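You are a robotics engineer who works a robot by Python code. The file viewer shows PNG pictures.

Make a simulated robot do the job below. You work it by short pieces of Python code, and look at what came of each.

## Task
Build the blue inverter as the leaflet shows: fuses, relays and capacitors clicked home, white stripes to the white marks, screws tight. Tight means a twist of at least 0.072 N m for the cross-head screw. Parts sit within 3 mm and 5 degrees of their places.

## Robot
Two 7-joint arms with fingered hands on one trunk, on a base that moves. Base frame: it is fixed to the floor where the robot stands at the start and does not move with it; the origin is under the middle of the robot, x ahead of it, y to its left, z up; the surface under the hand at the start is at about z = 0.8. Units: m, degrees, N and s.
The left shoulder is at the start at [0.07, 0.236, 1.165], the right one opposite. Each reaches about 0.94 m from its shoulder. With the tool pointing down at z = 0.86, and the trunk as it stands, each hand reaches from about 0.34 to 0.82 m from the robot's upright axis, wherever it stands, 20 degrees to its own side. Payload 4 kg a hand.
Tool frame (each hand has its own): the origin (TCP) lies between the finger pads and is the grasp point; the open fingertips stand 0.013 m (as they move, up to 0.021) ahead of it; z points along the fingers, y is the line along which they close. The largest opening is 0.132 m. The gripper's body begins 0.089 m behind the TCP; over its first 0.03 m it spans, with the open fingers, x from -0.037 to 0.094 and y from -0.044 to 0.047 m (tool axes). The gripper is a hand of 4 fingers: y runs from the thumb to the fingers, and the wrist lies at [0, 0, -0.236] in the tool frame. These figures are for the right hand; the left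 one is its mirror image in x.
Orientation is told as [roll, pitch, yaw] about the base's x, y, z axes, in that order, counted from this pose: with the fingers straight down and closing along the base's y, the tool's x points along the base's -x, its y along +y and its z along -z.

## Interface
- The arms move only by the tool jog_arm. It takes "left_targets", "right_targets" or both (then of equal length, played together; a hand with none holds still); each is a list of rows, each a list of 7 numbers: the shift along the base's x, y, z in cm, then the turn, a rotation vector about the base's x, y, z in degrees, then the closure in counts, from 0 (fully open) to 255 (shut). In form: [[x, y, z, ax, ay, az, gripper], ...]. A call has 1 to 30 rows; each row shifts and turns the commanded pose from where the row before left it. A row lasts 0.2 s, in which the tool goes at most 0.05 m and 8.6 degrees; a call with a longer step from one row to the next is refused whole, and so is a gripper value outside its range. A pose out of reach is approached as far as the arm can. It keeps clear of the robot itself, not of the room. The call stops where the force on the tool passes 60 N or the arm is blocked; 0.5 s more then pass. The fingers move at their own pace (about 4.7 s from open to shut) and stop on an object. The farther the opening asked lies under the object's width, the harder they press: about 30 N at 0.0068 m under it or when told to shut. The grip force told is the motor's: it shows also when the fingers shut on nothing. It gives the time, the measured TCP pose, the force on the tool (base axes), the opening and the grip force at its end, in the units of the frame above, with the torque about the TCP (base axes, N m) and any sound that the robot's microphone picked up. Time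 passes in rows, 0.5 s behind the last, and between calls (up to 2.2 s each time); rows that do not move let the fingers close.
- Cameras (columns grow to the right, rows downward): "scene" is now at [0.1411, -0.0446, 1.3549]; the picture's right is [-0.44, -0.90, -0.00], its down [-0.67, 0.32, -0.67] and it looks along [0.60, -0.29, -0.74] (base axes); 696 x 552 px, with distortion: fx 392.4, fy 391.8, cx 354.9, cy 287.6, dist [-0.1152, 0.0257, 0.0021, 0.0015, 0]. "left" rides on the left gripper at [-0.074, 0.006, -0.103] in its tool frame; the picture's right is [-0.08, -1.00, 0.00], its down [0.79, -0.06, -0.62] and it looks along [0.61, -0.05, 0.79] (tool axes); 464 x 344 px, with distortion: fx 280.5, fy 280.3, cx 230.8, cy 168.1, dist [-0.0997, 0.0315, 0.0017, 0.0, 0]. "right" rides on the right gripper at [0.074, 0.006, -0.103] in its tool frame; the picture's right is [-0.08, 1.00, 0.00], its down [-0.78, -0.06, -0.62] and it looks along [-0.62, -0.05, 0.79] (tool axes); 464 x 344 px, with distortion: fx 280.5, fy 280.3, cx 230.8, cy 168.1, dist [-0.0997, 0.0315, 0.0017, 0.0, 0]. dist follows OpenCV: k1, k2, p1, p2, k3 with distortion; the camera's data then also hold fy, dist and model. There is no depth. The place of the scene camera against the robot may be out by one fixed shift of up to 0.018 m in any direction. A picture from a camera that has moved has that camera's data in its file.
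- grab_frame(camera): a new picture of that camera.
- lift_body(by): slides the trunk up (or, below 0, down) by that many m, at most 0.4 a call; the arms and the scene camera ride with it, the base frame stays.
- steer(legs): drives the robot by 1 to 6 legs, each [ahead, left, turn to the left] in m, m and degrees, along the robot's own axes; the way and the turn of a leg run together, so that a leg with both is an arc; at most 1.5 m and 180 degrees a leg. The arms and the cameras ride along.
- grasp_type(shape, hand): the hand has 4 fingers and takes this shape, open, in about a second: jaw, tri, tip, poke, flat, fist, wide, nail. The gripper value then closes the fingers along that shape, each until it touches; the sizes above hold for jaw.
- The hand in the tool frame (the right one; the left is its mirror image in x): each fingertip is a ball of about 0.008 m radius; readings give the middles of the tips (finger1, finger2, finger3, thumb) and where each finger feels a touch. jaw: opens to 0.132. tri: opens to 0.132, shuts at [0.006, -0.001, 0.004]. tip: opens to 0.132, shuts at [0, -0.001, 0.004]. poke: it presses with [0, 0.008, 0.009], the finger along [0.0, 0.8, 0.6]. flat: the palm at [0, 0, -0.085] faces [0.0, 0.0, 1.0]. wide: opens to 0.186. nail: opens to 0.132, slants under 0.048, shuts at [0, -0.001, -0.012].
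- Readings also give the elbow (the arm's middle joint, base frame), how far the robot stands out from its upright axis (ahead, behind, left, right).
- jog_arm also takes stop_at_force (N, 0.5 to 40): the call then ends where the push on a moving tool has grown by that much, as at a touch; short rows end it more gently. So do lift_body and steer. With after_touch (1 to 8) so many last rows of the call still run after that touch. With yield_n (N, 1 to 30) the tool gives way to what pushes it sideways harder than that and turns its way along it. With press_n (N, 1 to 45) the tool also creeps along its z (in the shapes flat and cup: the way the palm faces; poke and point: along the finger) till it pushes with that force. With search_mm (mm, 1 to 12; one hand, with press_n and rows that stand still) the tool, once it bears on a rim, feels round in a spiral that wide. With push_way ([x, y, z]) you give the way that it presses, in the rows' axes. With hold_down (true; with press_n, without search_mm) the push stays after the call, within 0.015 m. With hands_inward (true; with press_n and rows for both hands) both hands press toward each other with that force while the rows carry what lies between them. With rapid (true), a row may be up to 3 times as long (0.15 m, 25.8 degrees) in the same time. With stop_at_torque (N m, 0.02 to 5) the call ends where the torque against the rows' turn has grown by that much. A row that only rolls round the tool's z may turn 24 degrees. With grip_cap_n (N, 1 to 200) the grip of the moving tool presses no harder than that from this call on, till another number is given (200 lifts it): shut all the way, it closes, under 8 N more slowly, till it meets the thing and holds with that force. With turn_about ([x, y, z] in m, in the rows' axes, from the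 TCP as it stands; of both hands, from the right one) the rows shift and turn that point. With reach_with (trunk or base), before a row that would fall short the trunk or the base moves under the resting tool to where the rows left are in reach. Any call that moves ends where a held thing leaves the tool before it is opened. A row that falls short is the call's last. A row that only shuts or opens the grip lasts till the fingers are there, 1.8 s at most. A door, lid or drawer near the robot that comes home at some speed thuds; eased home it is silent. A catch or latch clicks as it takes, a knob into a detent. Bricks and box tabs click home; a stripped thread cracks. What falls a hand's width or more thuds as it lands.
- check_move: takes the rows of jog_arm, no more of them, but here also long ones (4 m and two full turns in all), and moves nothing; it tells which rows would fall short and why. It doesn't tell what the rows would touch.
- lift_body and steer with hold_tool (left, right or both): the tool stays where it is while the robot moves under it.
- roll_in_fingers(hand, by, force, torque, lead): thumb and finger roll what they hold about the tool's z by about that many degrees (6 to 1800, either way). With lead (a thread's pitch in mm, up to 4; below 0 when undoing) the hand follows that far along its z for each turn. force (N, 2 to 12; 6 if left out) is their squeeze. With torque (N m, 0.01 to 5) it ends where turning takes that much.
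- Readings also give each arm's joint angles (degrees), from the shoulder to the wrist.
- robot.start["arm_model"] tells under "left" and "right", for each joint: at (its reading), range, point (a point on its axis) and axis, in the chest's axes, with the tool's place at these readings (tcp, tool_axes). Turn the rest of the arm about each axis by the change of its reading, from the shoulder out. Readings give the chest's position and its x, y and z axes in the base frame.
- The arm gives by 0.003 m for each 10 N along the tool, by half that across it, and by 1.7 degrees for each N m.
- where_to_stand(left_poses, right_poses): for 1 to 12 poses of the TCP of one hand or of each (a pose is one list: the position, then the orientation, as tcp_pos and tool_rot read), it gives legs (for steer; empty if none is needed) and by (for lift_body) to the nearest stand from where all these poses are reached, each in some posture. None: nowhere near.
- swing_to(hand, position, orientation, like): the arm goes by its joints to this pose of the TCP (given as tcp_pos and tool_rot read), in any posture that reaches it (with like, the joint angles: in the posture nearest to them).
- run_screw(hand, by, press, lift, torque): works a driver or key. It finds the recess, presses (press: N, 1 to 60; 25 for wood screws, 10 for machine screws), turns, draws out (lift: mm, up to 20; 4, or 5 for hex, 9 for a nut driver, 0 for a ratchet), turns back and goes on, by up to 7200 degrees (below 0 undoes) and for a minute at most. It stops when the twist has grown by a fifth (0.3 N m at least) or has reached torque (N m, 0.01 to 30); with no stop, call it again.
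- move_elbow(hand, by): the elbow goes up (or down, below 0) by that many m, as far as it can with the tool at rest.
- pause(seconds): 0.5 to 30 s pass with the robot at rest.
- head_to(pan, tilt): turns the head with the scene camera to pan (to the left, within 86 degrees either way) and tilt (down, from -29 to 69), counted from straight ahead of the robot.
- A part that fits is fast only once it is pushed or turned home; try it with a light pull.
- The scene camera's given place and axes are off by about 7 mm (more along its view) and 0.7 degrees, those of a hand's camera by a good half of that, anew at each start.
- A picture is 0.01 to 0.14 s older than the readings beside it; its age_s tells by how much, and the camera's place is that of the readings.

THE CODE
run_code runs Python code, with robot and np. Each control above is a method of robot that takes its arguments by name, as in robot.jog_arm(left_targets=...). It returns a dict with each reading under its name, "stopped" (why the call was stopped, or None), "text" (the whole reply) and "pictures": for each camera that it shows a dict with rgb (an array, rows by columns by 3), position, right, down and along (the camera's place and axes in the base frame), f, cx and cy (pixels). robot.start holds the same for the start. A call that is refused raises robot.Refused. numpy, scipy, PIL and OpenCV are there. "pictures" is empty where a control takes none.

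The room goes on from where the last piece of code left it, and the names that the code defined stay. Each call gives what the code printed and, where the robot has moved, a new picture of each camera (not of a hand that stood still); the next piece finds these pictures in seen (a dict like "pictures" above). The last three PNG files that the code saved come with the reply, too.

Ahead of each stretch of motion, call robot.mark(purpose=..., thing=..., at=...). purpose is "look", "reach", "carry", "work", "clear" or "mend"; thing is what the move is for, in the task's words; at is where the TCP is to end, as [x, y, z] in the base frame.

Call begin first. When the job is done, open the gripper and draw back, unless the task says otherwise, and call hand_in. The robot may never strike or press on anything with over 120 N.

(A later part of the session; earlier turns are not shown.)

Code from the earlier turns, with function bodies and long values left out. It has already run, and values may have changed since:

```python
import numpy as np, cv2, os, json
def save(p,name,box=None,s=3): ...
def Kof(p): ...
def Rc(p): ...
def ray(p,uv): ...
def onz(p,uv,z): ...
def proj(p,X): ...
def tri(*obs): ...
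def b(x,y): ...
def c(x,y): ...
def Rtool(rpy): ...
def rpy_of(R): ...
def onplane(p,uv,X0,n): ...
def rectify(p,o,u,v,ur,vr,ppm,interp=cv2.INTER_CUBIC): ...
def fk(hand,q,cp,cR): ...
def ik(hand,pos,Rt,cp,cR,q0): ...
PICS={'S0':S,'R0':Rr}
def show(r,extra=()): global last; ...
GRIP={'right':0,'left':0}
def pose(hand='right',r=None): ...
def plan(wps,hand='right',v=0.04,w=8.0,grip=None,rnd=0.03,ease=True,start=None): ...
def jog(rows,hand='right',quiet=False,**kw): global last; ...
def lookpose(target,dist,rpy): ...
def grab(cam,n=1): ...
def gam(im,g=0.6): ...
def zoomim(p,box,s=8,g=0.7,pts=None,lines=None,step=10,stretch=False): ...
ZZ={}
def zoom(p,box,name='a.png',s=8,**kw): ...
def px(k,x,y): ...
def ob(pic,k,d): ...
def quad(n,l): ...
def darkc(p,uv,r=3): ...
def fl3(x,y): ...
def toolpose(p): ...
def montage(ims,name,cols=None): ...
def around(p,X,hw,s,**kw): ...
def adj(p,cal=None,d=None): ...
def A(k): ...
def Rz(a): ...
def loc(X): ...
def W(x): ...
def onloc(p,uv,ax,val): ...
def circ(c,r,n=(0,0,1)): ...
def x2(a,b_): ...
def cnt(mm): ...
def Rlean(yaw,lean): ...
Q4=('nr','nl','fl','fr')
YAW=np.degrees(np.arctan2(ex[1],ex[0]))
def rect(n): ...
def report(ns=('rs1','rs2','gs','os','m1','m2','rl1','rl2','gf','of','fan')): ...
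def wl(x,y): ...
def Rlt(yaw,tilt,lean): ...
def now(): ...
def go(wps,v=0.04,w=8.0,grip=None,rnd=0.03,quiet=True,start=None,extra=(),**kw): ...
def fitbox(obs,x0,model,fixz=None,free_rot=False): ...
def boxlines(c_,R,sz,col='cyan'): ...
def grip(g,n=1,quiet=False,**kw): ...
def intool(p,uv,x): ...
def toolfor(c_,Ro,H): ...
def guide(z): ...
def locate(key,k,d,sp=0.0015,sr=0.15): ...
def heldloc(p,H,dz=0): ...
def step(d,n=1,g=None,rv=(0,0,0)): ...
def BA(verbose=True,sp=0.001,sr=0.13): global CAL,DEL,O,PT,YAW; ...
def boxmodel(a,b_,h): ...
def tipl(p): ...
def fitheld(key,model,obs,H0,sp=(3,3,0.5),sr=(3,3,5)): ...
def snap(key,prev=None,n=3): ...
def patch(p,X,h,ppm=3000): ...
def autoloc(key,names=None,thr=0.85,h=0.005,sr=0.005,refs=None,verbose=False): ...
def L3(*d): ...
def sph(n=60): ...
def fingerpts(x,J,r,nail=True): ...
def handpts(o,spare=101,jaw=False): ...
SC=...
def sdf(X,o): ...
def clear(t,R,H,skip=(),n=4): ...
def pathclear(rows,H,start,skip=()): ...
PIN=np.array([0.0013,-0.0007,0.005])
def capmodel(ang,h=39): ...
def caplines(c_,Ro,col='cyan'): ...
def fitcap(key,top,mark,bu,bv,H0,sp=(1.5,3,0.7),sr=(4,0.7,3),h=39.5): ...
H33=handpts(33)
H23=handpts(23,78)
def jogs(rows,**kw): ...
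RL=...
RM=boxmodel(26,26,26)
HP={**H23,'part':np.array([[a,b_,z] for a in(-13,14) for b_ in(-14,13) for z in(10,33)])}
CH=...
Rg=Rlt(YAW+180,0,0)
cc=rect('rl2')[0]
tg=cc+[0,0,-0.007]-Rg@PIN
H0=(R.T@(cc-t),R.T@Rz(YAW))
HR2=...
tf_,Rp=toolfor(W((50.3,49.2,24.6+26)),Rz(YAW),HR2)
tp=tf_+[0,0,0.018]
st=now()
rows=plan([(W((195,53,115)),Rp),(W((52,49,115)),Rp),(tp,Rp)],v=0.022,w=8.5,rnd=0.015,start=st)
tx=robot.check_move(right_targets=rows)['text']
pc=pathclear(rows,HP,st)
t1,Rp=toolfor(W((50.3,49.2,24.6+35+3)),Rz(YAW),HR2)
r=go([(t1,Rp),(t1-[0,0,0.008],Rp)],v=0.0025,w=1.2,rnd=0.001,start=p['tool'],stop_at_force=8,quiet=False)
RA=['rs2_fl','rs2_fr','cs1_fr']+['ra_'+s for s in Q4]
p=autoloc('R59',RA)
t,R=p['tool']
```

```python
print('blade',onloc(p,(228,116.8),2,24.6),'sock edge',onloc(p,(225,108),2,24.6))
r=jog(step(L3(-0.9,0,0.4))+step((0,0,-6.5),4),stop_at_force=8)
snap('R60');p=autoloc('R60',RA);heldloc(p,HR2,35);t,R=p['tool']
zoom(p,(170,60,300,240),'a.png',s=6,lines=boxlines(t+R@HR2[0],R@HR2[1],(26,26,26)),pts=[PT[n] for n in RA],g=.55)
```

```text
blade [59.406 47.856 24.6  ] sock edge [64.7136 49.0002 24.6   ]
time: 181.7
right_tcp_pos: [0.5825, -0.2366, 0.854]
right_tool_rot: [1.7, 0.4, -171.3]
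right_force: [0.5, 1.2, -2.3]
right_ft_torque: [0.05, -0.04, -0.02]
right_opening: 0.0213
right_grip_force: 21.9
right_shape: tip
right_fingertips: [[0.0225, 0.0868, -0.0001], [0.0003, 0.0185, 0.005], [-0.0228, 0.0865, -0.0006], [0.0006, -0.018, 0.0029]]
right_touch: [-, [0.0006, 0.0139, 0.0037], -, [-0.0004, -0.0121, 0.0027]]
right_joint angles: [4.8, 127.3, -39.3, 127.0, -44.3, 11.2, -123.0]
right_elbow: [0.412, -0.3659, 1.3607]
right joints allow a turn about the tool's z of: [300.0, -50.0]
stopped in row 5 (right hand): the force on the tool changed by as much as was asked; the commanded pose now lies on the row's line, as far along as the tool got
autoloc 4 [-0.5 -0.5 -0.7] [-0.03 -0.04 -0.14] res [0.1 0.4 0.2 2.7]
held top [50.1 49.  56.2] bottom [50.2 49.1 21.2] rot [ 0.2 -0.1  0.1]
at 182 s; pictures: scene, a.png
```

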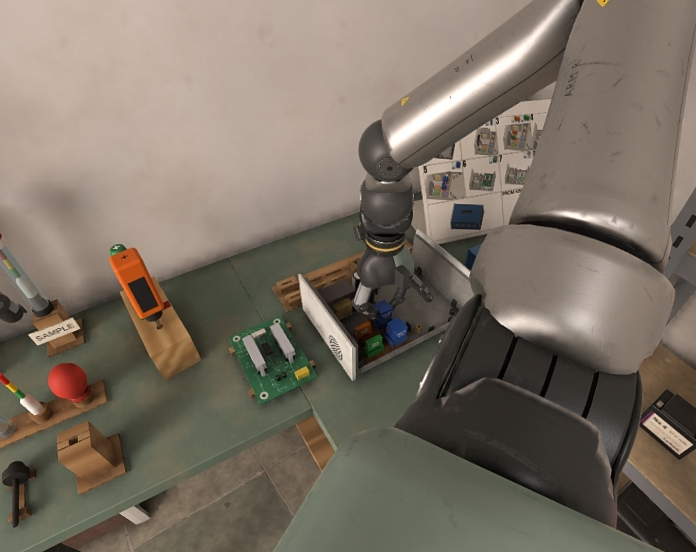

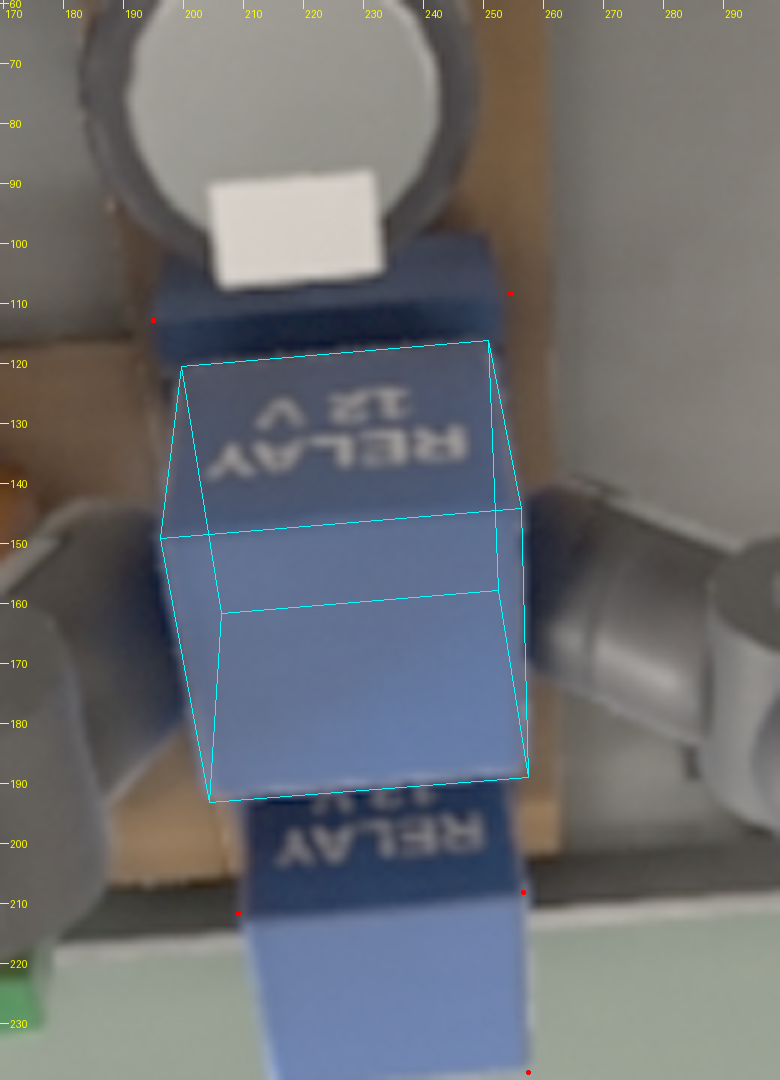

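```python
robot.mark(purpose='work',thing='click the second relay home',at=list(tf_))
r=jog(step((0,0,0),8),press_n=22,push_way=[0,0,-1])
snap('R61');p=autoloc('R61',RA);heldloc(p,HR2,26);t,R=p['tool']
zoom(p,(130,60,300,240),'a.png',s=6,lines=boxlines(W((50.3,49.2,50.6)),Rz(YAW),(26,26,26),'yellow'),g=.55)
if 'snap' in r['text']:
    robot.mark(purpose='work',thing='light pull on the second relay',at=list(tf_))
    r=jog(step((0,0,0),5),quiet=True,press_n=3,push_way=[0,0,1]);print(r.get('right_mean force'),r.get('heard'))
PICS['S61']=grab('scene',6);PICS['L2']=grab('left',6)
montage([zoomim(PICS['S61'],(222,310,328,412),7,g=.8),zoomim(PICS['L2'],(360,10,464,135),6,g=.8)],'b.png')
```

```text
time: 183.6
right_tcp_pos: [0.5834, -0.2353, 0.8462]
right_tool_rot: [1.8, 0.7, -171.4]
right_force: [-2.8, 3.1, 19.7]
right_mean force: [-1.99, 2.13, 13.98]
right_ft_torque: [0.09, 0.03, -0.03]
right_opening: 0.0228
right_grip_force: 22.5
right_shape: tip
right_fingertips: [[0.0225, 0.0868, -0.0001], [0.0001, 0.0202, 0.0046], [-0.0228, 0.0865, -0.0006], [0.0006, -0.018, 0.0029]]
right_touch: [-, [-0.0005, 0.0145, 0.0042], -, [0.0002, -0.0121, 0.0022]]
right_joint angles: [3.9, 125.9, -39.4, 126.4, -43.9, 9.9, -123.4]
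right_elbow: [0.422, -0.3656, 1.3538]
right joints allow a turn about the tool's z of: [300.0, -50.0]
heard: snap
autoloc 4 [-0.3 -0.5  0.3] [-0.04 -0.   -0.16] res [3.4 0.1 0.4 0.1]
held top [50.1 49.  48.4] bottom [50.3 49.1 22.4] rot [ 0.1 -0.5  0. ]
t 184.8 [0.5831, -0.2361, 0.847] [1.6, 0.4, -171.3] F [0.3, 2.9, -8.4] open 0.0212 None
[-1.28, 2.21, -1.32] None
at 185 s; pictures: scene, right, a.png, b.png
```

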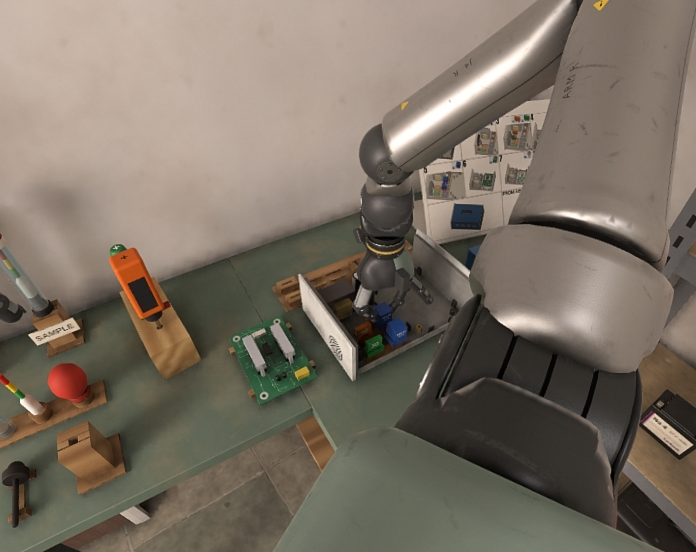

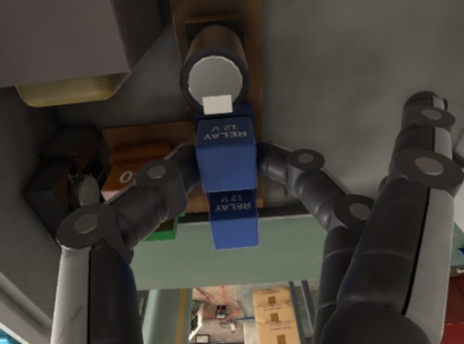

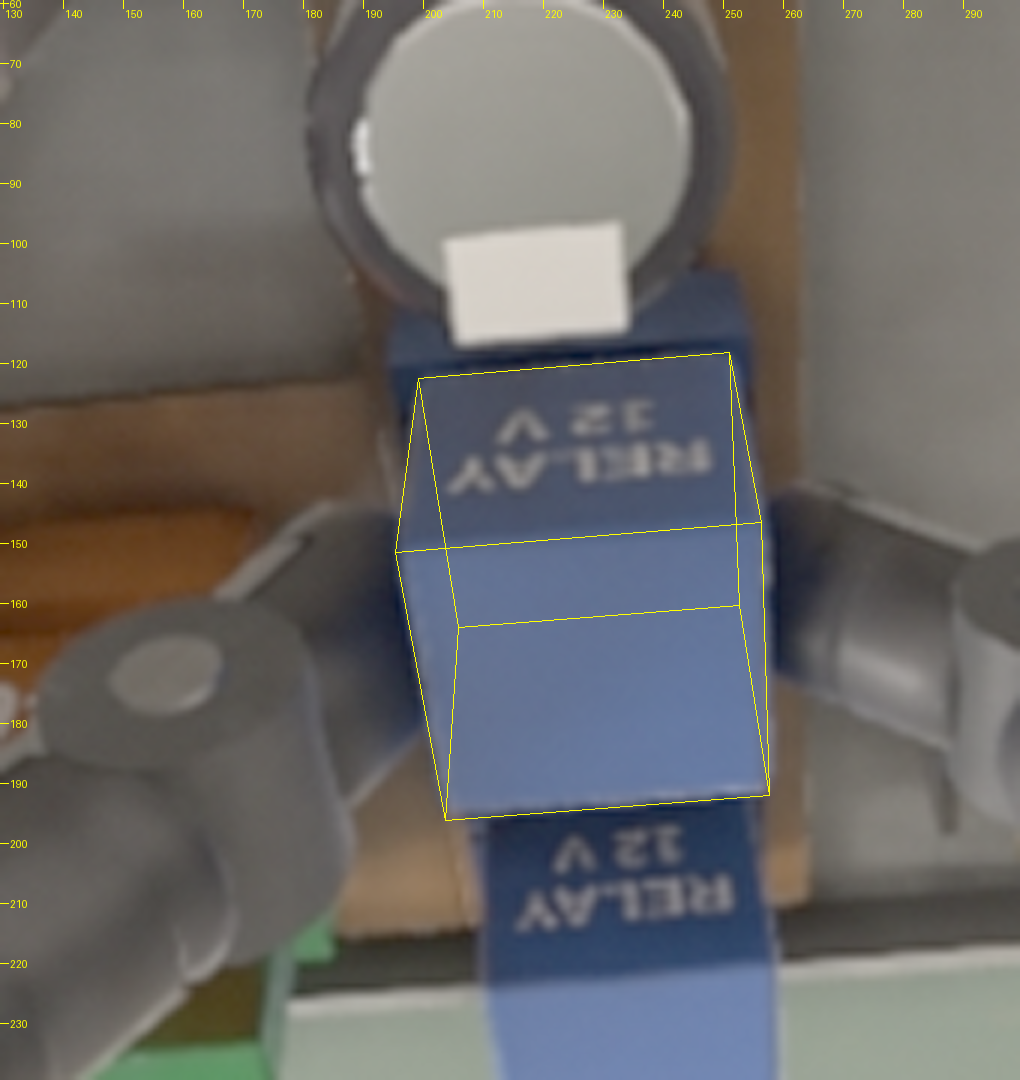

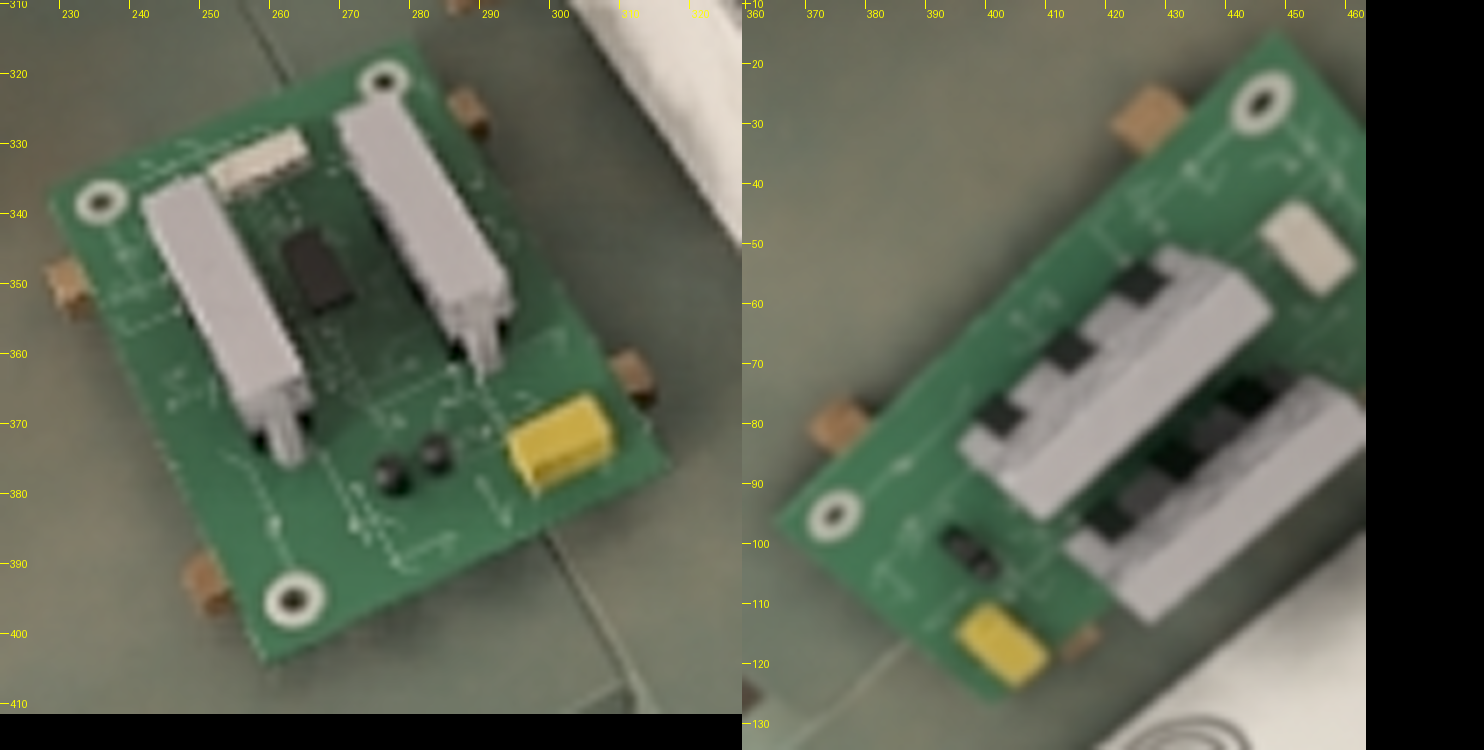

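```python
SC['relB']=((37.2,36,0),(63.4,62.3,51))
robot.mark(purpose='clear',thing='second relay',at=list(W((70,75,135))))
r=jog(step(L3(0,0,-1.5),1,g=cnt(33)),quiet=True)
st=now()
if r['right_opening']>0.029:
    r=go([(st[0]+L3(0,-0.001,0.03),st[1]),(W((75,70,135)),Rlt(YAW+180,0,0))],v=0.02,rnd=0.012,start=st)
    robot.mark(purpose='reach',thing='circuit board',at=list(W((85,255,40))))
    r=show(robot.grasp_type(shape='jaw',hand='right'));GRIP['right']=0
    p=snap('R62',n=4);zoom(p,(0,0,464,344),'a.png',s=3,g=.6)
    print('holes',onloc(A('R15'),(60,30.5),2,8),onloc(A('R14'),(250,191),2,8),loc(tri((A('R15'),(60,30.5)),(A('R5'),(309.2,194)))[0]),onloc(A('R5'),(306.5,228.5),2,8))
```

```text
t 185.4 [0.5833, -0.2366, 0.8473] [1.7, 0.4, -171.3] F [0.9, 1.3, -0.7] open 0.0239 None
at 186 s; pictures: scene, right
```

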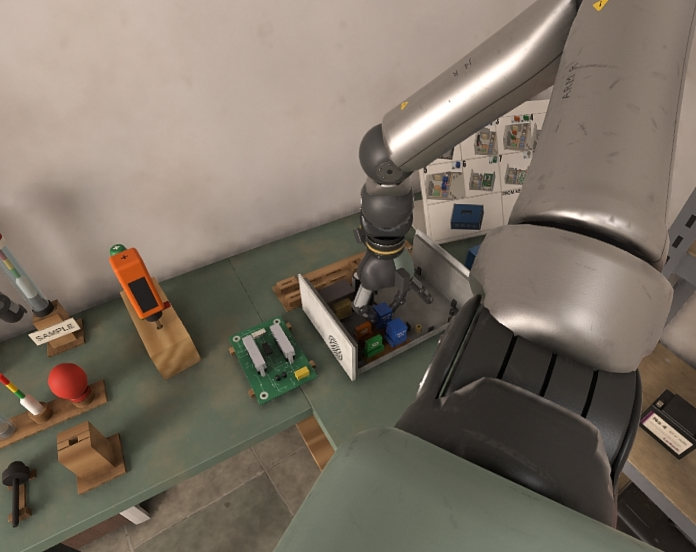

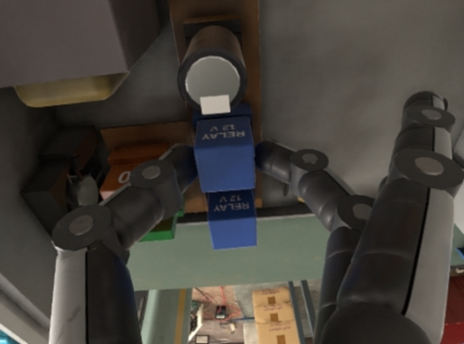

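```python
r=grip(cnt(33),quiet=True)
st=now()
if r['right_opening']>0.029:
    r=go([(st[0]+L3(0,0,0.03),st[1]),(W((75,70,135)),Rlt(YAW+180,0,0))],v=0.02,rnd=0.012,start=st)
    robot.mark(purpose='reach',thing='circuit board',at=list(W((85,255,40))))
    r=show(robot.grasp_type(shape='jaw',hand='right'));GRIP['right']=0
    p=snap('R62',n=4);zoom(p,(0,0,464,344),'a.png',s=3,g=.6)
    print('holes',onloc(A('R15'),(60,30.5),2,8),onloc(A('R14'),(250,191),2,8),loc(tri((A('R15'),(60,30.5)),(A('R5'),(309.2,194)))[0]),onloc(A('R5'),(306.5,228.5),2,8))
```

```text
t 186.2 [0.5831, -0.2382, 0.8481] [1.8, 0.4, -171.4] F [-0.2, -0.5, -0.5] open 0.0328 None
t 187.9 [0.6047, -0.2115, 0.9347] [0.4, 0.0, -172.0] F [-0.3, 0.6, -0.8] open 0.0336 None
time: 188.8
right_tcp_pos: [0.6044, -0.2117, 0.9346]
right_tool_rot: [0.4, 0.0, -172.0]
right_force: [0.3, -0.4, 0.5]
right_ft_torque: [0.01, 0.02, 0.01]
right_opening: 0.1315
right_grip_force: 0.1
right_shape: jaw
right_fingertips: [[0.0238, 0.0753, 0.0048], [-0.0003, 0.072, 0.005], [-0.0233, 0.0745, 0.0049], [0.0003, -0.0713, 0.0051]]
right_joint angles: [7.4, 134.0, -30.3, 124.3, -49.2, 25.0, -121.0]
right_elbow: [0.3892, -0.3487, 1.3965]
holes [157.2933 217.8743   8.    ] [ 20.8687 297.7044   8.    ] [157.2799 217.7607   7.461 ] [157.3851 298.924    8.    ]
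at 189 s; pictures: scene, right, a.png
```

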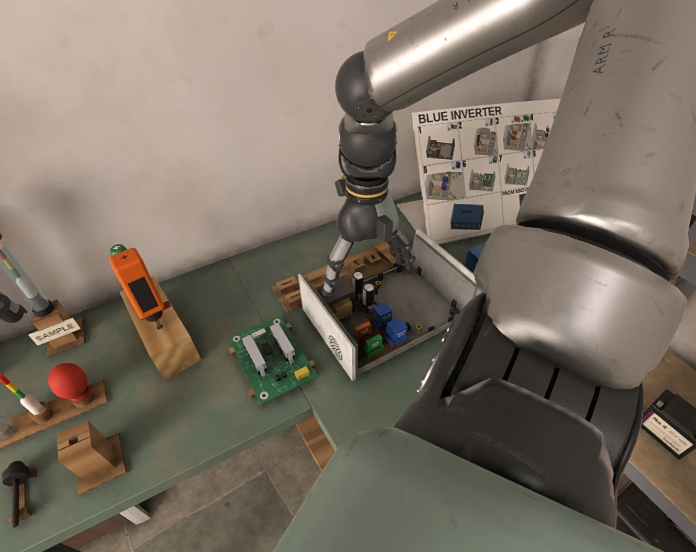

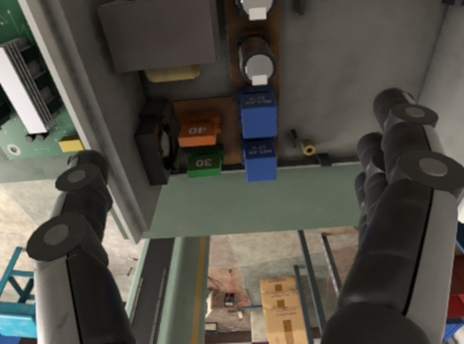

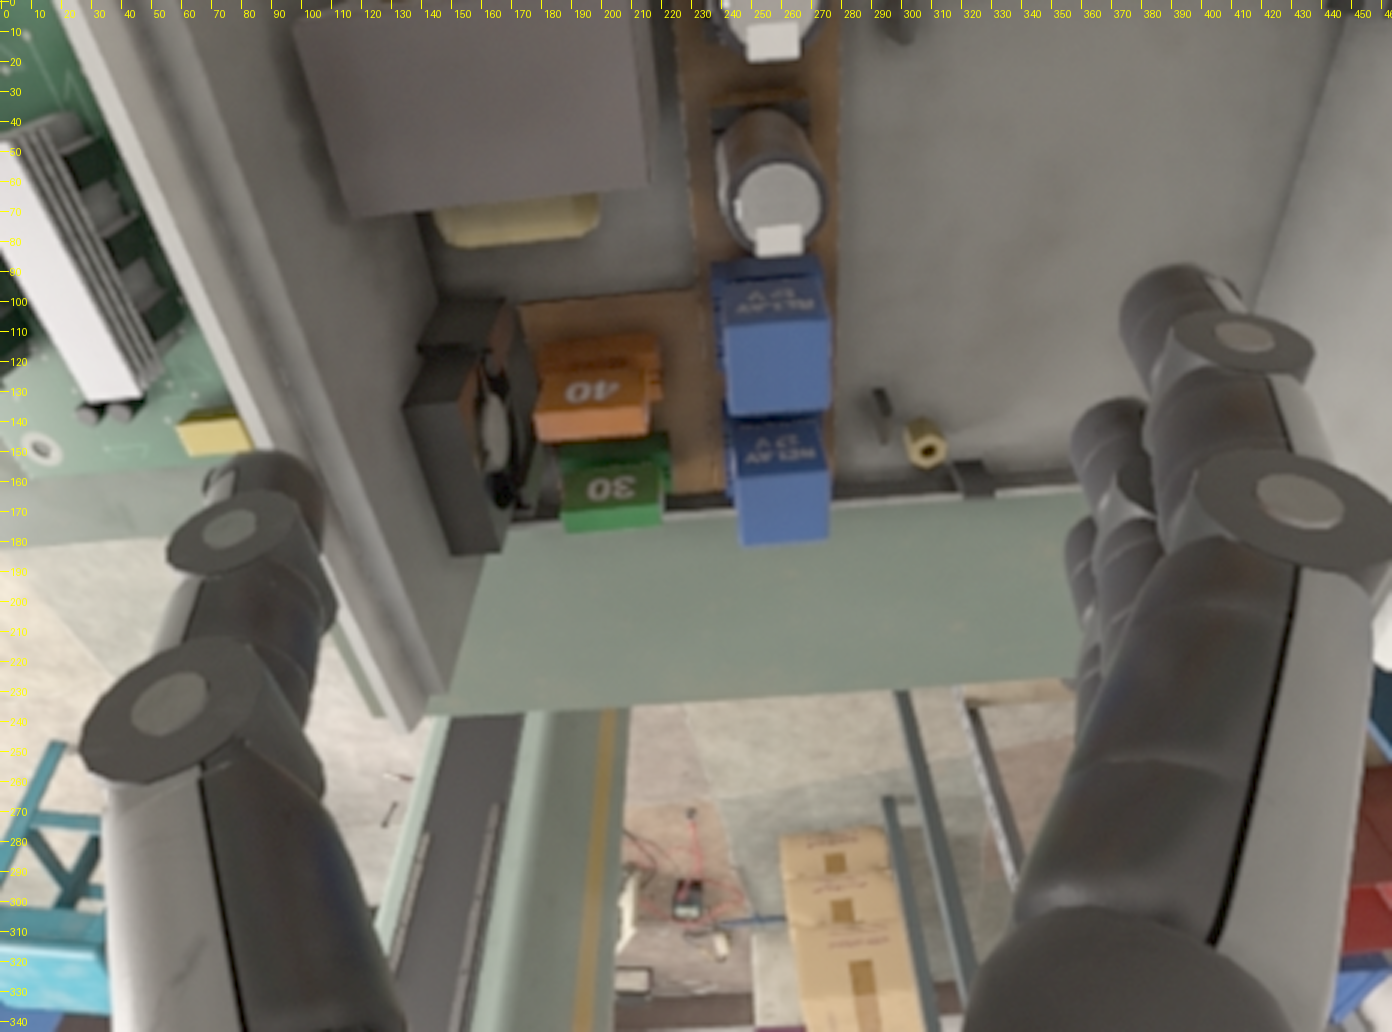

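```python
Rg=Rlt(YAW+180,3,0);st=now()
rows=plan([(W((100,245,135)),Rg),(W((104,258,95)),Rg)],v=0.025,rnd=0.015,start=st,grip=cnt(86))
tx=robot.check_move(right_targets=rows)['text'];pc=pathclear(rows,handpts(110,jaw=True),st);print(len(rows),tx,pc)
if tx.startswith('every') and pc[0][0]>4:
    r=jog(rows);p=snap('R63',n=4);zoom(p,(90,0,370,220),'a.png',s=5.5,g=.8)
    zoom(PICS['R14'],(150,175,270,225),'b.png',s=8);zoom(PICS['R62'],(0,30,100,165),'c.png',s=7)
```

```text
11 every row is in reach
right fingertips at the last pose, as now bent (base frame): [[0.641, -0.092, 0.893], [0.618, -0.092, 0.892], [0.596, -0.099, 0.893], [0.597, 0.05, 0.886]] [(22.9, 'f1', 'lpanel', 8), (23.1, 'th', 'lpanel', 0), (24.2, 'th', 'lpanel', 1), (25.0, 'f1', 'lpanel', 9)]
time: 191.5
right_tcp_pos: [0.6098, -0.0197, 0.8933]
right_tool_rot: [2.6, 0.3, -172.0]
right_force: [0.3, -0.1, 0.3]
right_ft_torque: [-0.02, 0.03, 0.02]
right_opening: 0.0838
right_grip_force: 0.0
right_shape: jaw
right_fingertips: [[0.0226, 0.0508, 0.0051], [0.0002, 0.0507, 0.0053], [-0.0225, 0.0514, 0.0051], [-0.0002, -0.0533, 0.0037]]
right_joint angles: [-32.4, 134.1, 17.2, 119.9, -54.4, 19.4, -94.2]
right_elbow: [0.5014, -0.2336, 1.3566]
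right joints allow a turn about the tool's z of: [270.0, -80.0]
at 191 s; pictures: scene, right, a.png, b.png, c.png
```

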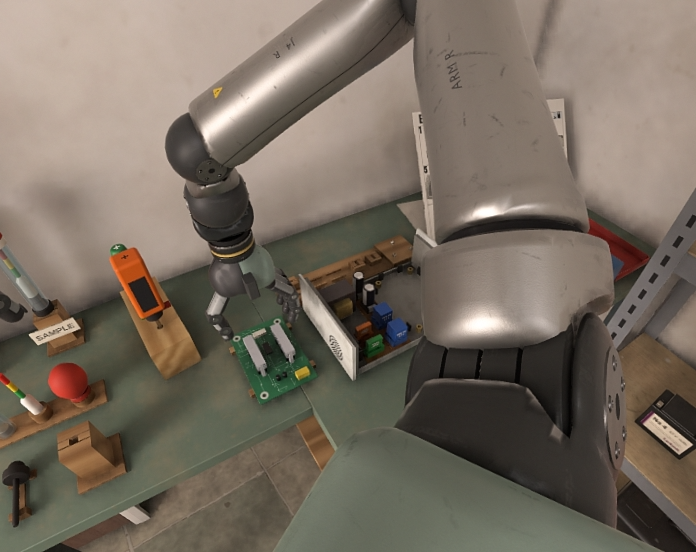

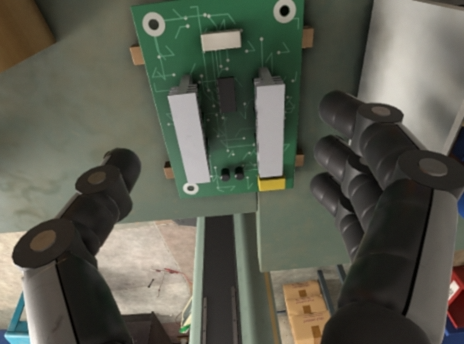

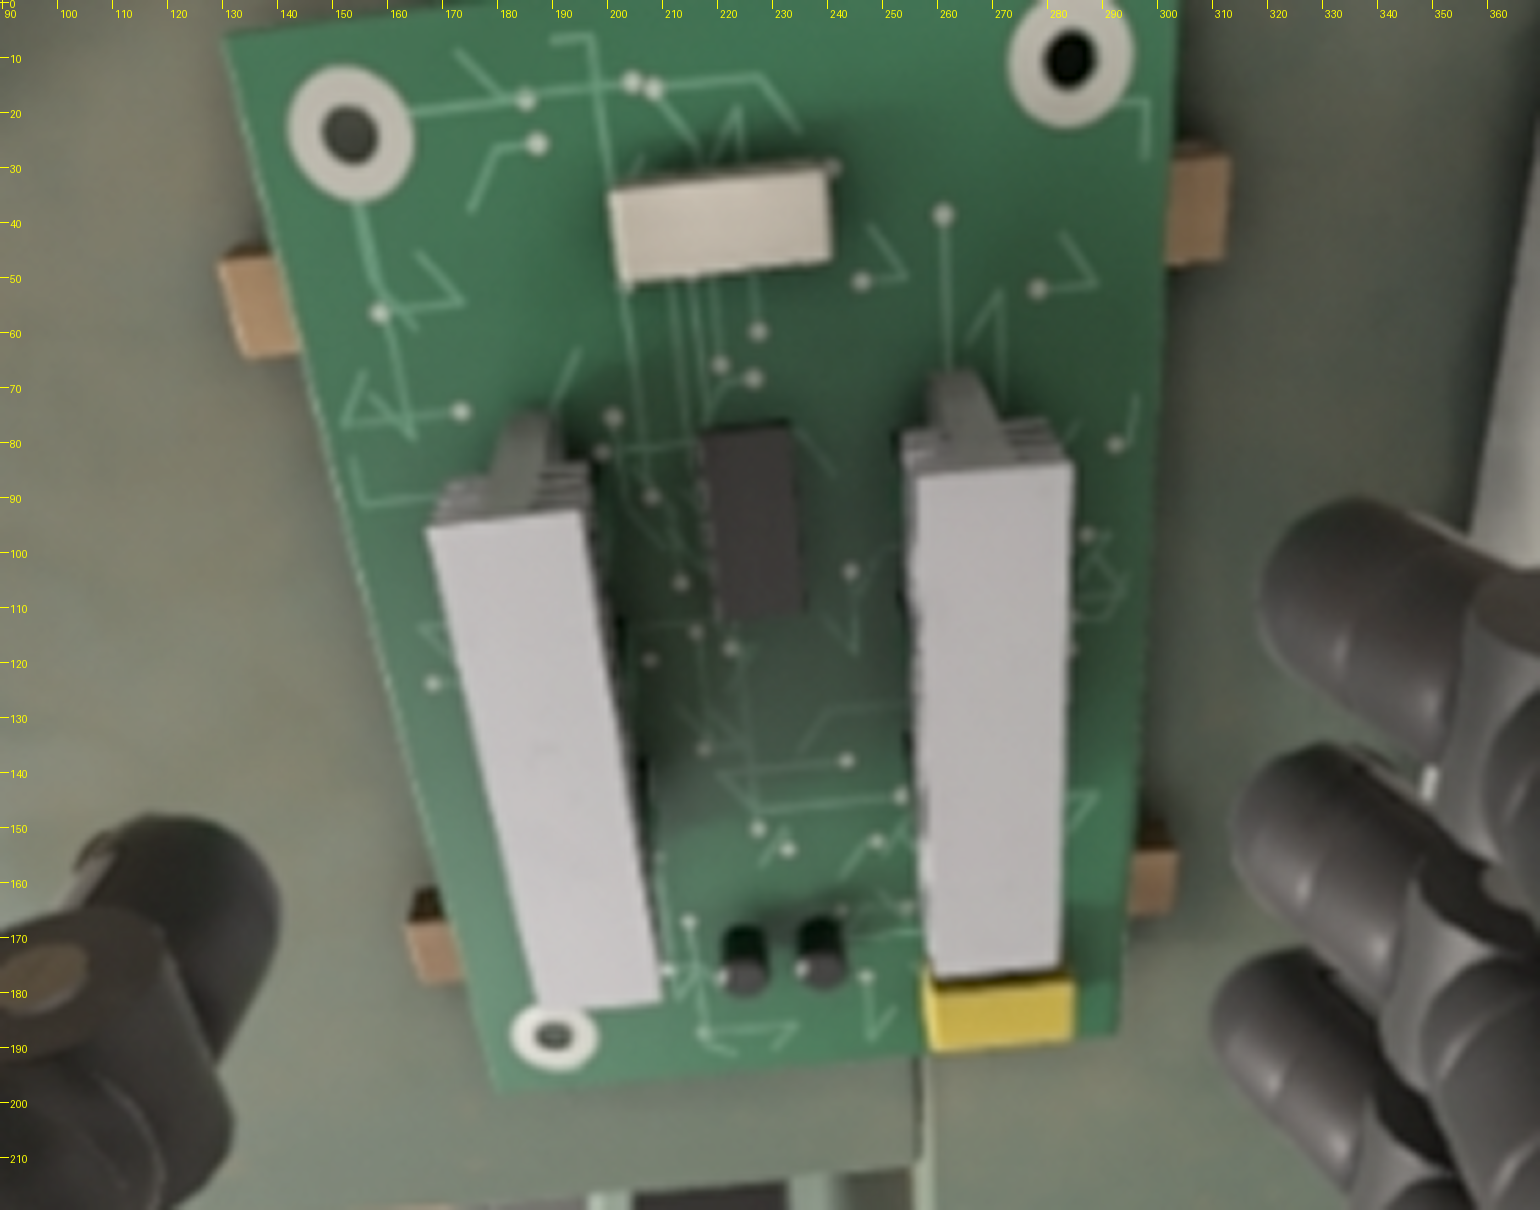

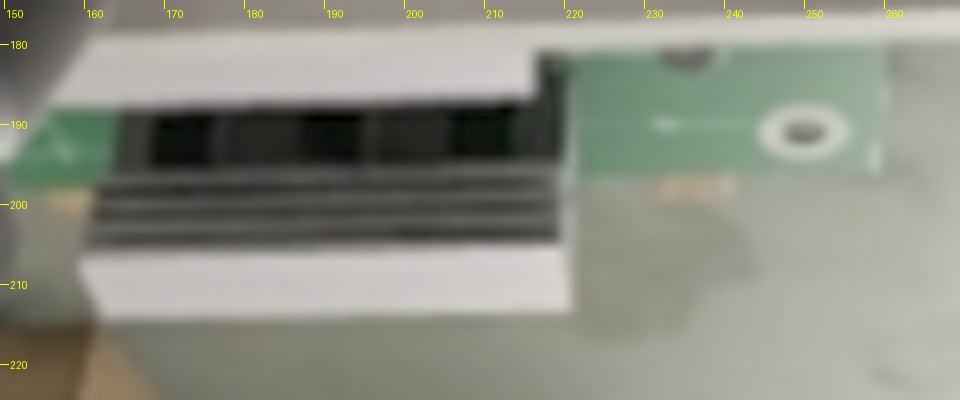

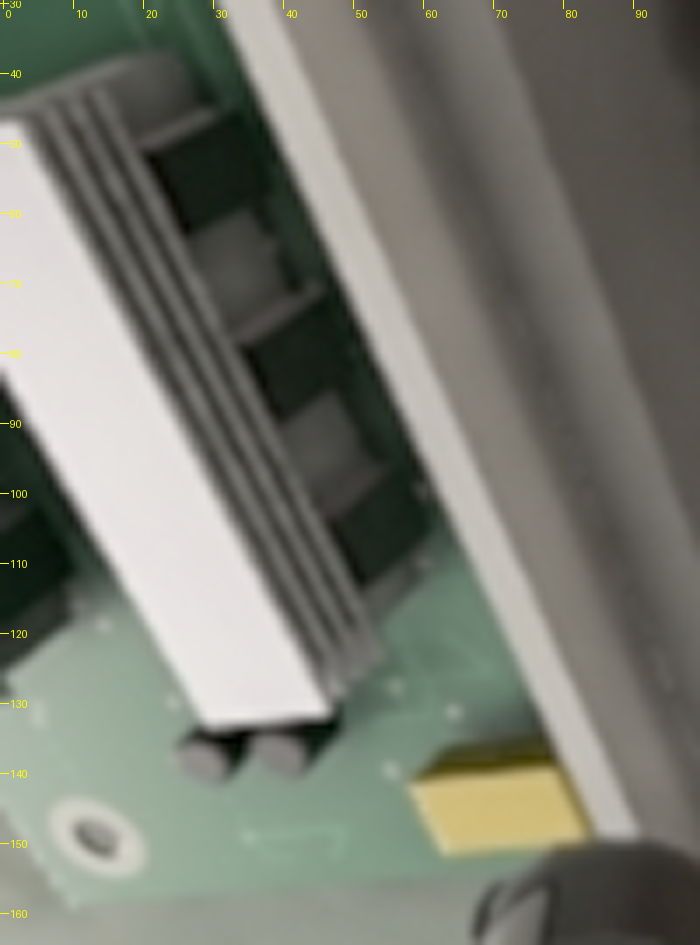

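```python
PT['h1']=W((20.9,298.2,7.7));PT['h2']=W((157.3,298.9,7.7));PT['h3']=W((157.4,217.7,7.7))
p=locate('R63','a',{'h1':(554,1036),'h2':(351,134),'h3':(1070,59)})
hs={'l':[(662,1000),(541,1012),(426,528),(580,510)],'r':[(1059,966),(933,979),(916,476),(1073,462)]}
g=tri((p,px('a',662,1000)),(A('R14'),px('b',569,243)));print(loc(g[0]),g[1])
g=tri((p,px('a',580,510)),(A('R14'),px('b',79,258)));print(loc(g[0]),g[1])
g=tri((p,px('a',1059,966)),(A('R62'),px('c',331,712)));print(loc(g[0]),g[1])
zt=42.5
for k in hs: print(k,np.array([onloc(p,px('a',*xy),2,zt) for xy in hs[k]]).round(1))
print('corners',np.array([onloc(p,px('a',*xy),2,7.7) for xy in [(1122,1034),(493,1094),(219,36),(1166,265)]]).round(1))
q=A('R3');ZZ['m']=((20,0),5)
print('guides',[onloc(q,px('m',*xy),2,27).round(1) for xy in [(930,158),(640,165),(478,350),(1125,330),(775,935),(980,935)]])
q=A('R51');print([onloc(q,uv,2,z).round(1) for uv,z in [((204,54.5),8),((203,62),20),((203,71),27)]])
```

```text
locate [-1.8  0.8 -2.4] [ 0.   -0.02  0.11] res [ 0.4 -0.2 -0.2 -0.  -0.2  0.2]
[ 53.9576 276.0414  40.9204] [array([-0.1,  0.2]), array([-0.1, -0.1])]
[123.1422 275.8805  41.9516] [array([-0.1,  0.3]), array([-0.1, -0.1])]
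[ 55.2013 223.4798  42.6538] [array([ 0. , -0.1]), array([-0. ,  0.1])]
l [[ 55.5 275.8  42.5]
 [ 55.3 291.8  42.5]
 [123.3 292.2  42.5]
 [123.5 275.7  42.5]]
r [[ 55.  223.5  42.5]
 [ 54.8 240.1  42.5]
 [123.7 240.2  42.5]
 [123.7 223.6  42.5]]
corners [[  9.6 204.9   7.7]
 [  9.  311.1   7.7]
 [168.9 310.8   7.7]
 [133.8 205.5   7.7]]
guides [array([-13.7, -16.4,  27. ]), array([-14.1, -62.6,  27. ]), array([ 14.7, -96.3,  27. ]), array([14.3, 14.5, 27. ]), array([149.6, -63. ,  27. ]), array([150. , -16.4,  27. ])]
[array([13. , 12.9,  8. ]), array([13. , 13.6, 20. ]), array([12.9, 16.2, 27. ])]
at 191 s; pictures: none, as the robot has not moved
```

```python
J66=handpts(66,jaw=True);J76=handpts(76,jaw=True);J84=handpts(84,jaw=True)
for tilt in (3,5,6,7,8,10):
    R=Rlt(YAW+180,tilt,0);t=W((68.3,-40.7,47))-R@PIN
    print(tilt,round(43*np.tan(np.radians(tilt)),1),[min(clear(t+[0,0,dz],R,J66,n=1)[0][0] for dz in(0,0.005,0.01,0.02,0.03))],[min(clear(t+L3(0,0.002,dz),R,J76,n=1)[0][0] for dz in(0,0.005,0.01,0.02))],clear(t,R,J76,n=3))
print(onloc(A('R62'),px('c',383,650),1,223.5),onloc(A('R62'),px('c',331,712),1,223.5))
```

```text
3 2.3 [-0.6] [-1.0] [(-3.0, 'f1', 'rpanel_in'), (-3.0, 'f2', 'rpanel_in'), (-3.0, 'f3', 'rpanel_in')]
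5 3.8 [0.3] [-0.3] [(-2.3, 'f1', 'rpanel_in'), (-2.3, 'f2', 'rpanel_in'), (-2.3, 'f3', 'rpanel_in')]
6 4.5 [0.7] [0.1] [(-1.9, 'f1', 'rpanel_in'), (-1.9, 'f2', 'rpanel_in'), (-1.9, 'f3', 'rpanel_in')]
7 5.3 [1.2] [0.6] [(-1.4, 'f1', 'rpanel_in'), (-1.4, 'f2', 'rpanel_in'), (-1.4, 'f3', 'rpanel_in')]
8 6.0 [1.6] [1.0] [(-1.0, 'f1', 'rpanel_in'), (-1.0, 'f2', 'rpanel_in'), (-1.0, 'f3', 'rpanel_in')]
10 7.6 [2.5] [2.0] [(-0.0, 'f1', 'rpanel_in'), (-0.0, 'f2', 'rpanel_in'), (-0.0, 'f3', 'rpanel_in')]
[ 56.1178 223.5     29.086 ] [ 55.2162 223.5     42.5894]
at 191 s; pictures: none, as the robot has not moved
```

```python
SC['hsr']=((55,223.5,0),(123.7,240.2,42.5));SC['hsl']=((55,275.8,0),(123.7,292,42.5))
J27=handpts(27,jaw=True);J14=handpts(13,jaw=True)
Rg=Rlt(YAW+180,3.5,0);tg=W((89.2,284.4,35.3))-Rg@PIN;print(clear(tg,Rg,J27))
t=W((68.3,-14.7,49.5))-Rg@PIN;print(clear(t,Rg,J27))
r=go([(tg+[0,0,0.024],Rg)],v=0.0055,grip=cnt(27),start=p['tool'])
if abs(r['right_opening']-0.027)>0.003: r=grip(cnt(27),quiet=True)
snap('R64','R63',n=3);p=autoloc('R64',['h1','h2','h3'],h=0.008,verbose=True);t,R=p['tool'];print(loc(t+R@PIN))
zoom(p,(140,0,420,220),'a.png',s=5,pts=[PT[k] for k in('h1','h2','h3')],lines=boxlines(W((89.3,283.9,42.4)),Rz(YAW),(68.4,16.3,14))[:1])
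```

```text
[(3.8, 'f1', 'hsr'), (3.8, 'f2', 'hsr'), (3.8, 'f3', 'hsr'), (4.7, 'f1', 'hsl')]
[(14.4, 'th', 'relB'), (17.9, 'th', 'capB'), (26.3, 'th', 'rs'), (27.1, 'th', 'floor')]
t 193.7 [0.5884, -0.0017, 0.8662] [3.7, -0.2, -171.7] F [0.2, 0.0, -0.4] open 0.0262 None
h1 R63 0.94 -1.4 -0.1
too few ['h1']
[ 87.4808 282.8097  60.3013]
at 194 s; pictures: scene, right, a.png
```

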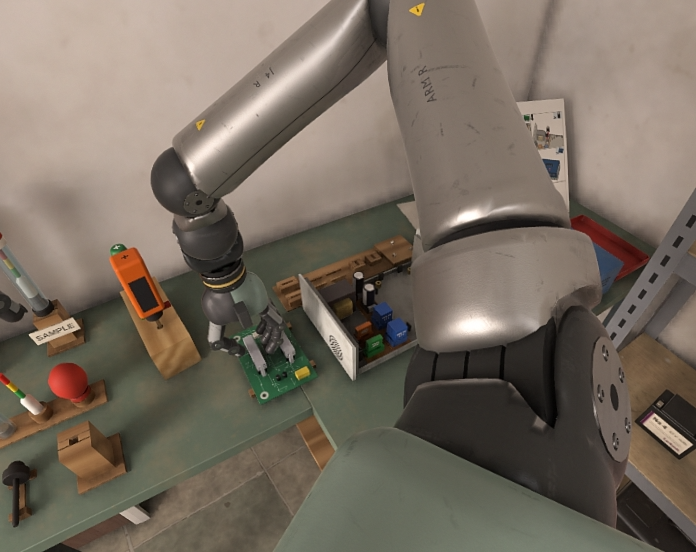

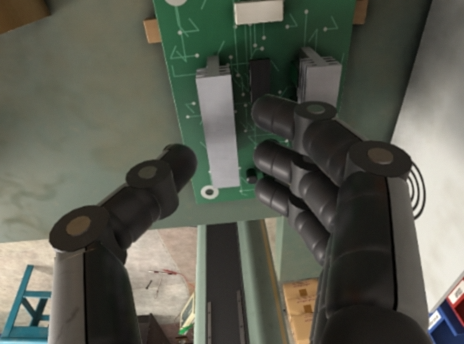

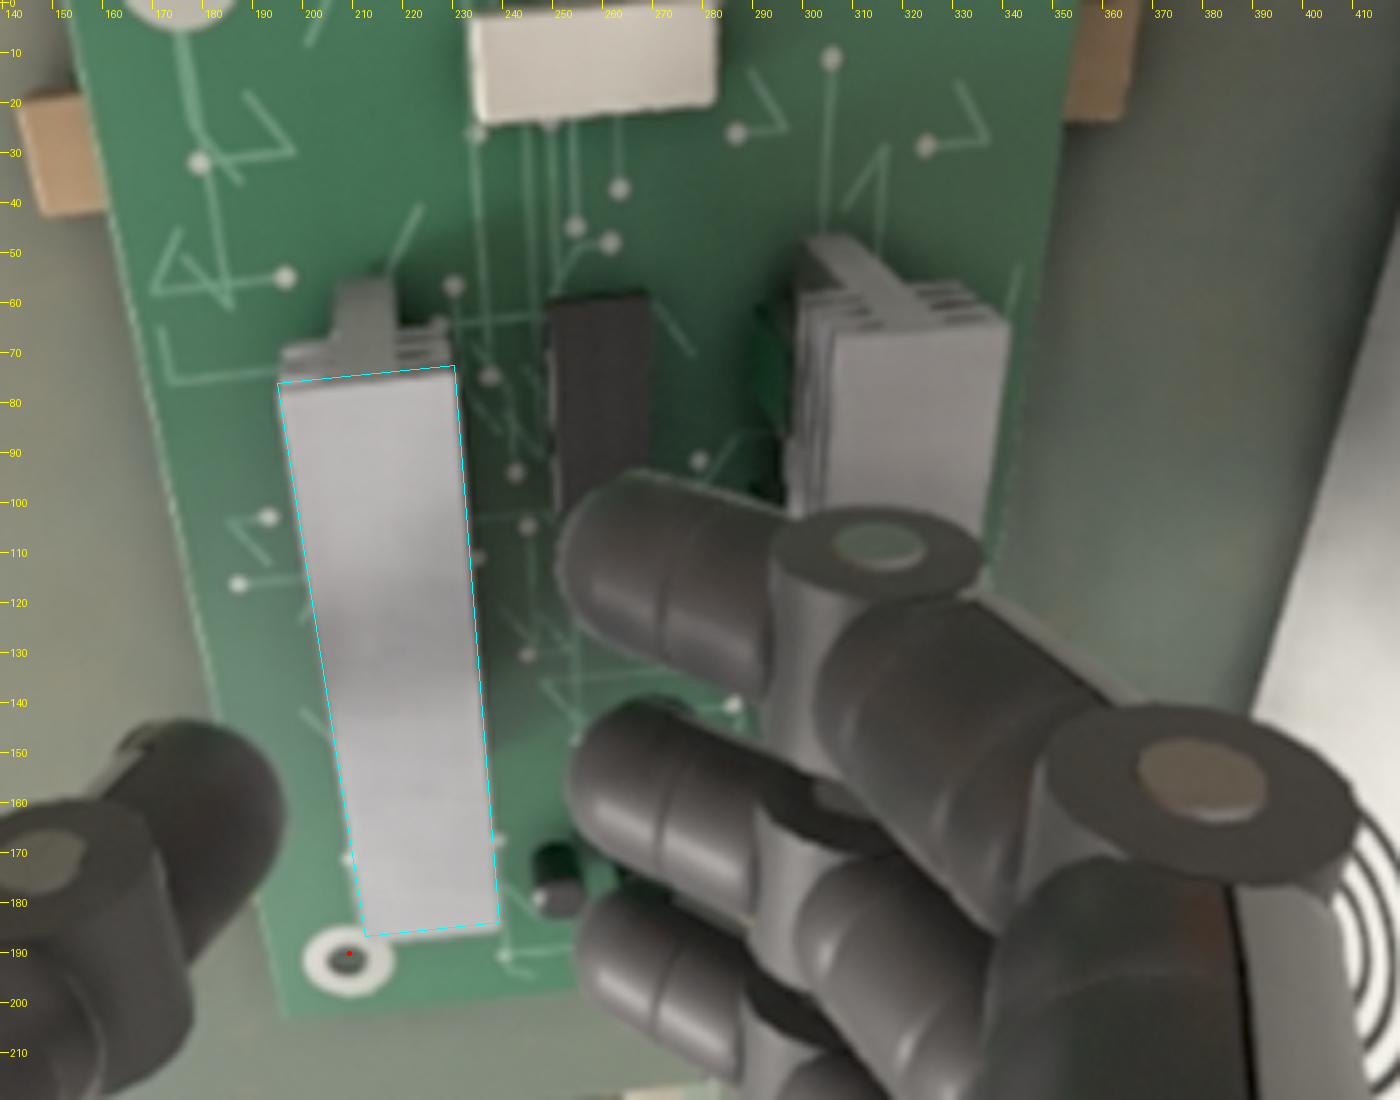

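```python
ZZ['m']=((90,0),5.5);BV=['h1','h2','h3']
for i,xy in enumerate([(380,313),(461,411),(943,214),(1038,289),(862,282),(758,331),(433,683),(703,1032),(901,796)]):
    n=f'via{i}';PT[n]=onz(A('R63'),px('m',*xy),0.8077);ob('R63','m',{n:xy});BV.append(n)
for k in hs:
    for s,xy in zip(Q4,hs[k]):
        n=f'hs{k}_{s}';PT[n]=onz(A('R63'),px('m',*xy),0.8423);ob('R63','m',{n:xy})
p=autoloc('R64',BV,h=0.004,sr=0.003);t,R=p['tool'];print(loc(t+R@PIN))
r=go([(tg+[0,0,0.018],Rg),(tg,Rg)],v=0.007,rnd=0.003,start=p['tool'],stop_at_force=3)
snap('R65','R64');p=autoloc('R65',BV,h=0.004,sr=0.003);t,R=p['tool'];print(loc(t+R@PIN))
if not r['stopped'] and 'right_touch' not in r:
    r=grip(255,grip_cap_n=22)
    robot.mark(purpose='carry',thing='circuit board',at=list(W((68.3,-14.7,54))))
    r=jog(step((0,0,3))+step((0,0,8))+step((0,0,14))+step((0,0,15)))
    p=snap('R66','R65',n=4);zoom(p,(140,0,420,220),'a.png',s=5)
```

```text
autoloc 8 [-0.5  0.5 -2. ] [ 0.   -0.    0.06] res [0.1 0.  0.  0.1 0.1 0.5 0.  0.1]
[ 87.8929 282.8531  59.4628]
t 195.3 [0.5883, 0.001, 0.8423] [3.4, 0.3, -172.2] F [-0.1, -0.1, -0.5] open 0.0264 None
autoloc 6 [-1.7  0.6 -1.9] [0.01 0.01 0.05] res [0.2 0.  0.1 0.1 0.  0. ]
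[ 89.5649 285.5954  35.8446]
time: 196.8
right_tcp_pos: [0.5882, 0.0019, 0.8418]
right_tool_rot: [3.4, 0.3, -172.2]
right_force: [-0.5, 0.7, 0.0]
right_mean force: [0.18, 0.02, 0.11]
right_ft_torque: [0.06, 0.01, 0.01]
right_opening: 0.011
right_grip_force: 22.2
right_shape: jaw
right_fingertips: [[0.023, 0.0139, 0.005], [-0.0005, 0.0143, 0.0045], [-0.0232, 0.0136, 0.0047], [0.0003, -0.0137, 0.0036]]
right_touch: [[0.0234, 0.0079, 0.0043], [-0.0002, 0.0078, 0.0045], [-0.0233, 0.0096, 0.005], [0.0004, -0.0082, 0.004]]
right_joint angles: [-44.2, 135.0, 23.6, 120.4, -53.1, 12.0, -88.7]
right_elbow: [0.5287, -0.2069, 1.3285]
right joints allow a turn about the tool's z of: [260.0, -80.0]
time: 198.1
right_tcp_pos: [0.5886, 0.0011, 0.8815]
right_tool_rot: [3.3, 0.3, -172.2]
right_force: [0.0, -1.3, -2.1]
right_ft_torque: [0.03, 0.02, 0.01]
right_opening: 0.0111
right_grip_force: 21.6
right_shape: jaw
right_fingertips: [[0.023, 0.0139, 0.005], [-0.0005, 0.0143, 0.0045], [-0.0232, 0.0136, 0.0047], [0.0003, -0.0137, 0.0036]]
right_touch: [[0.0232, 0.008, 0.0045], [0.0002, 0.0084, 0.0044], [-0.0225, 0.0088, 0.0042], [-0.0007, -0.0088, 0.0043]]
right_joint angles: [-37.8, 134.7, 23.7, 121.8, -56.2, 16.8, -88.9]
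right_elbow: [0.5149, -0.2191, 1.345]
right joints allow a turn about the tool's z of: [260.0, -80.0]
at 198 s; pictures: scene, right, a.png
```

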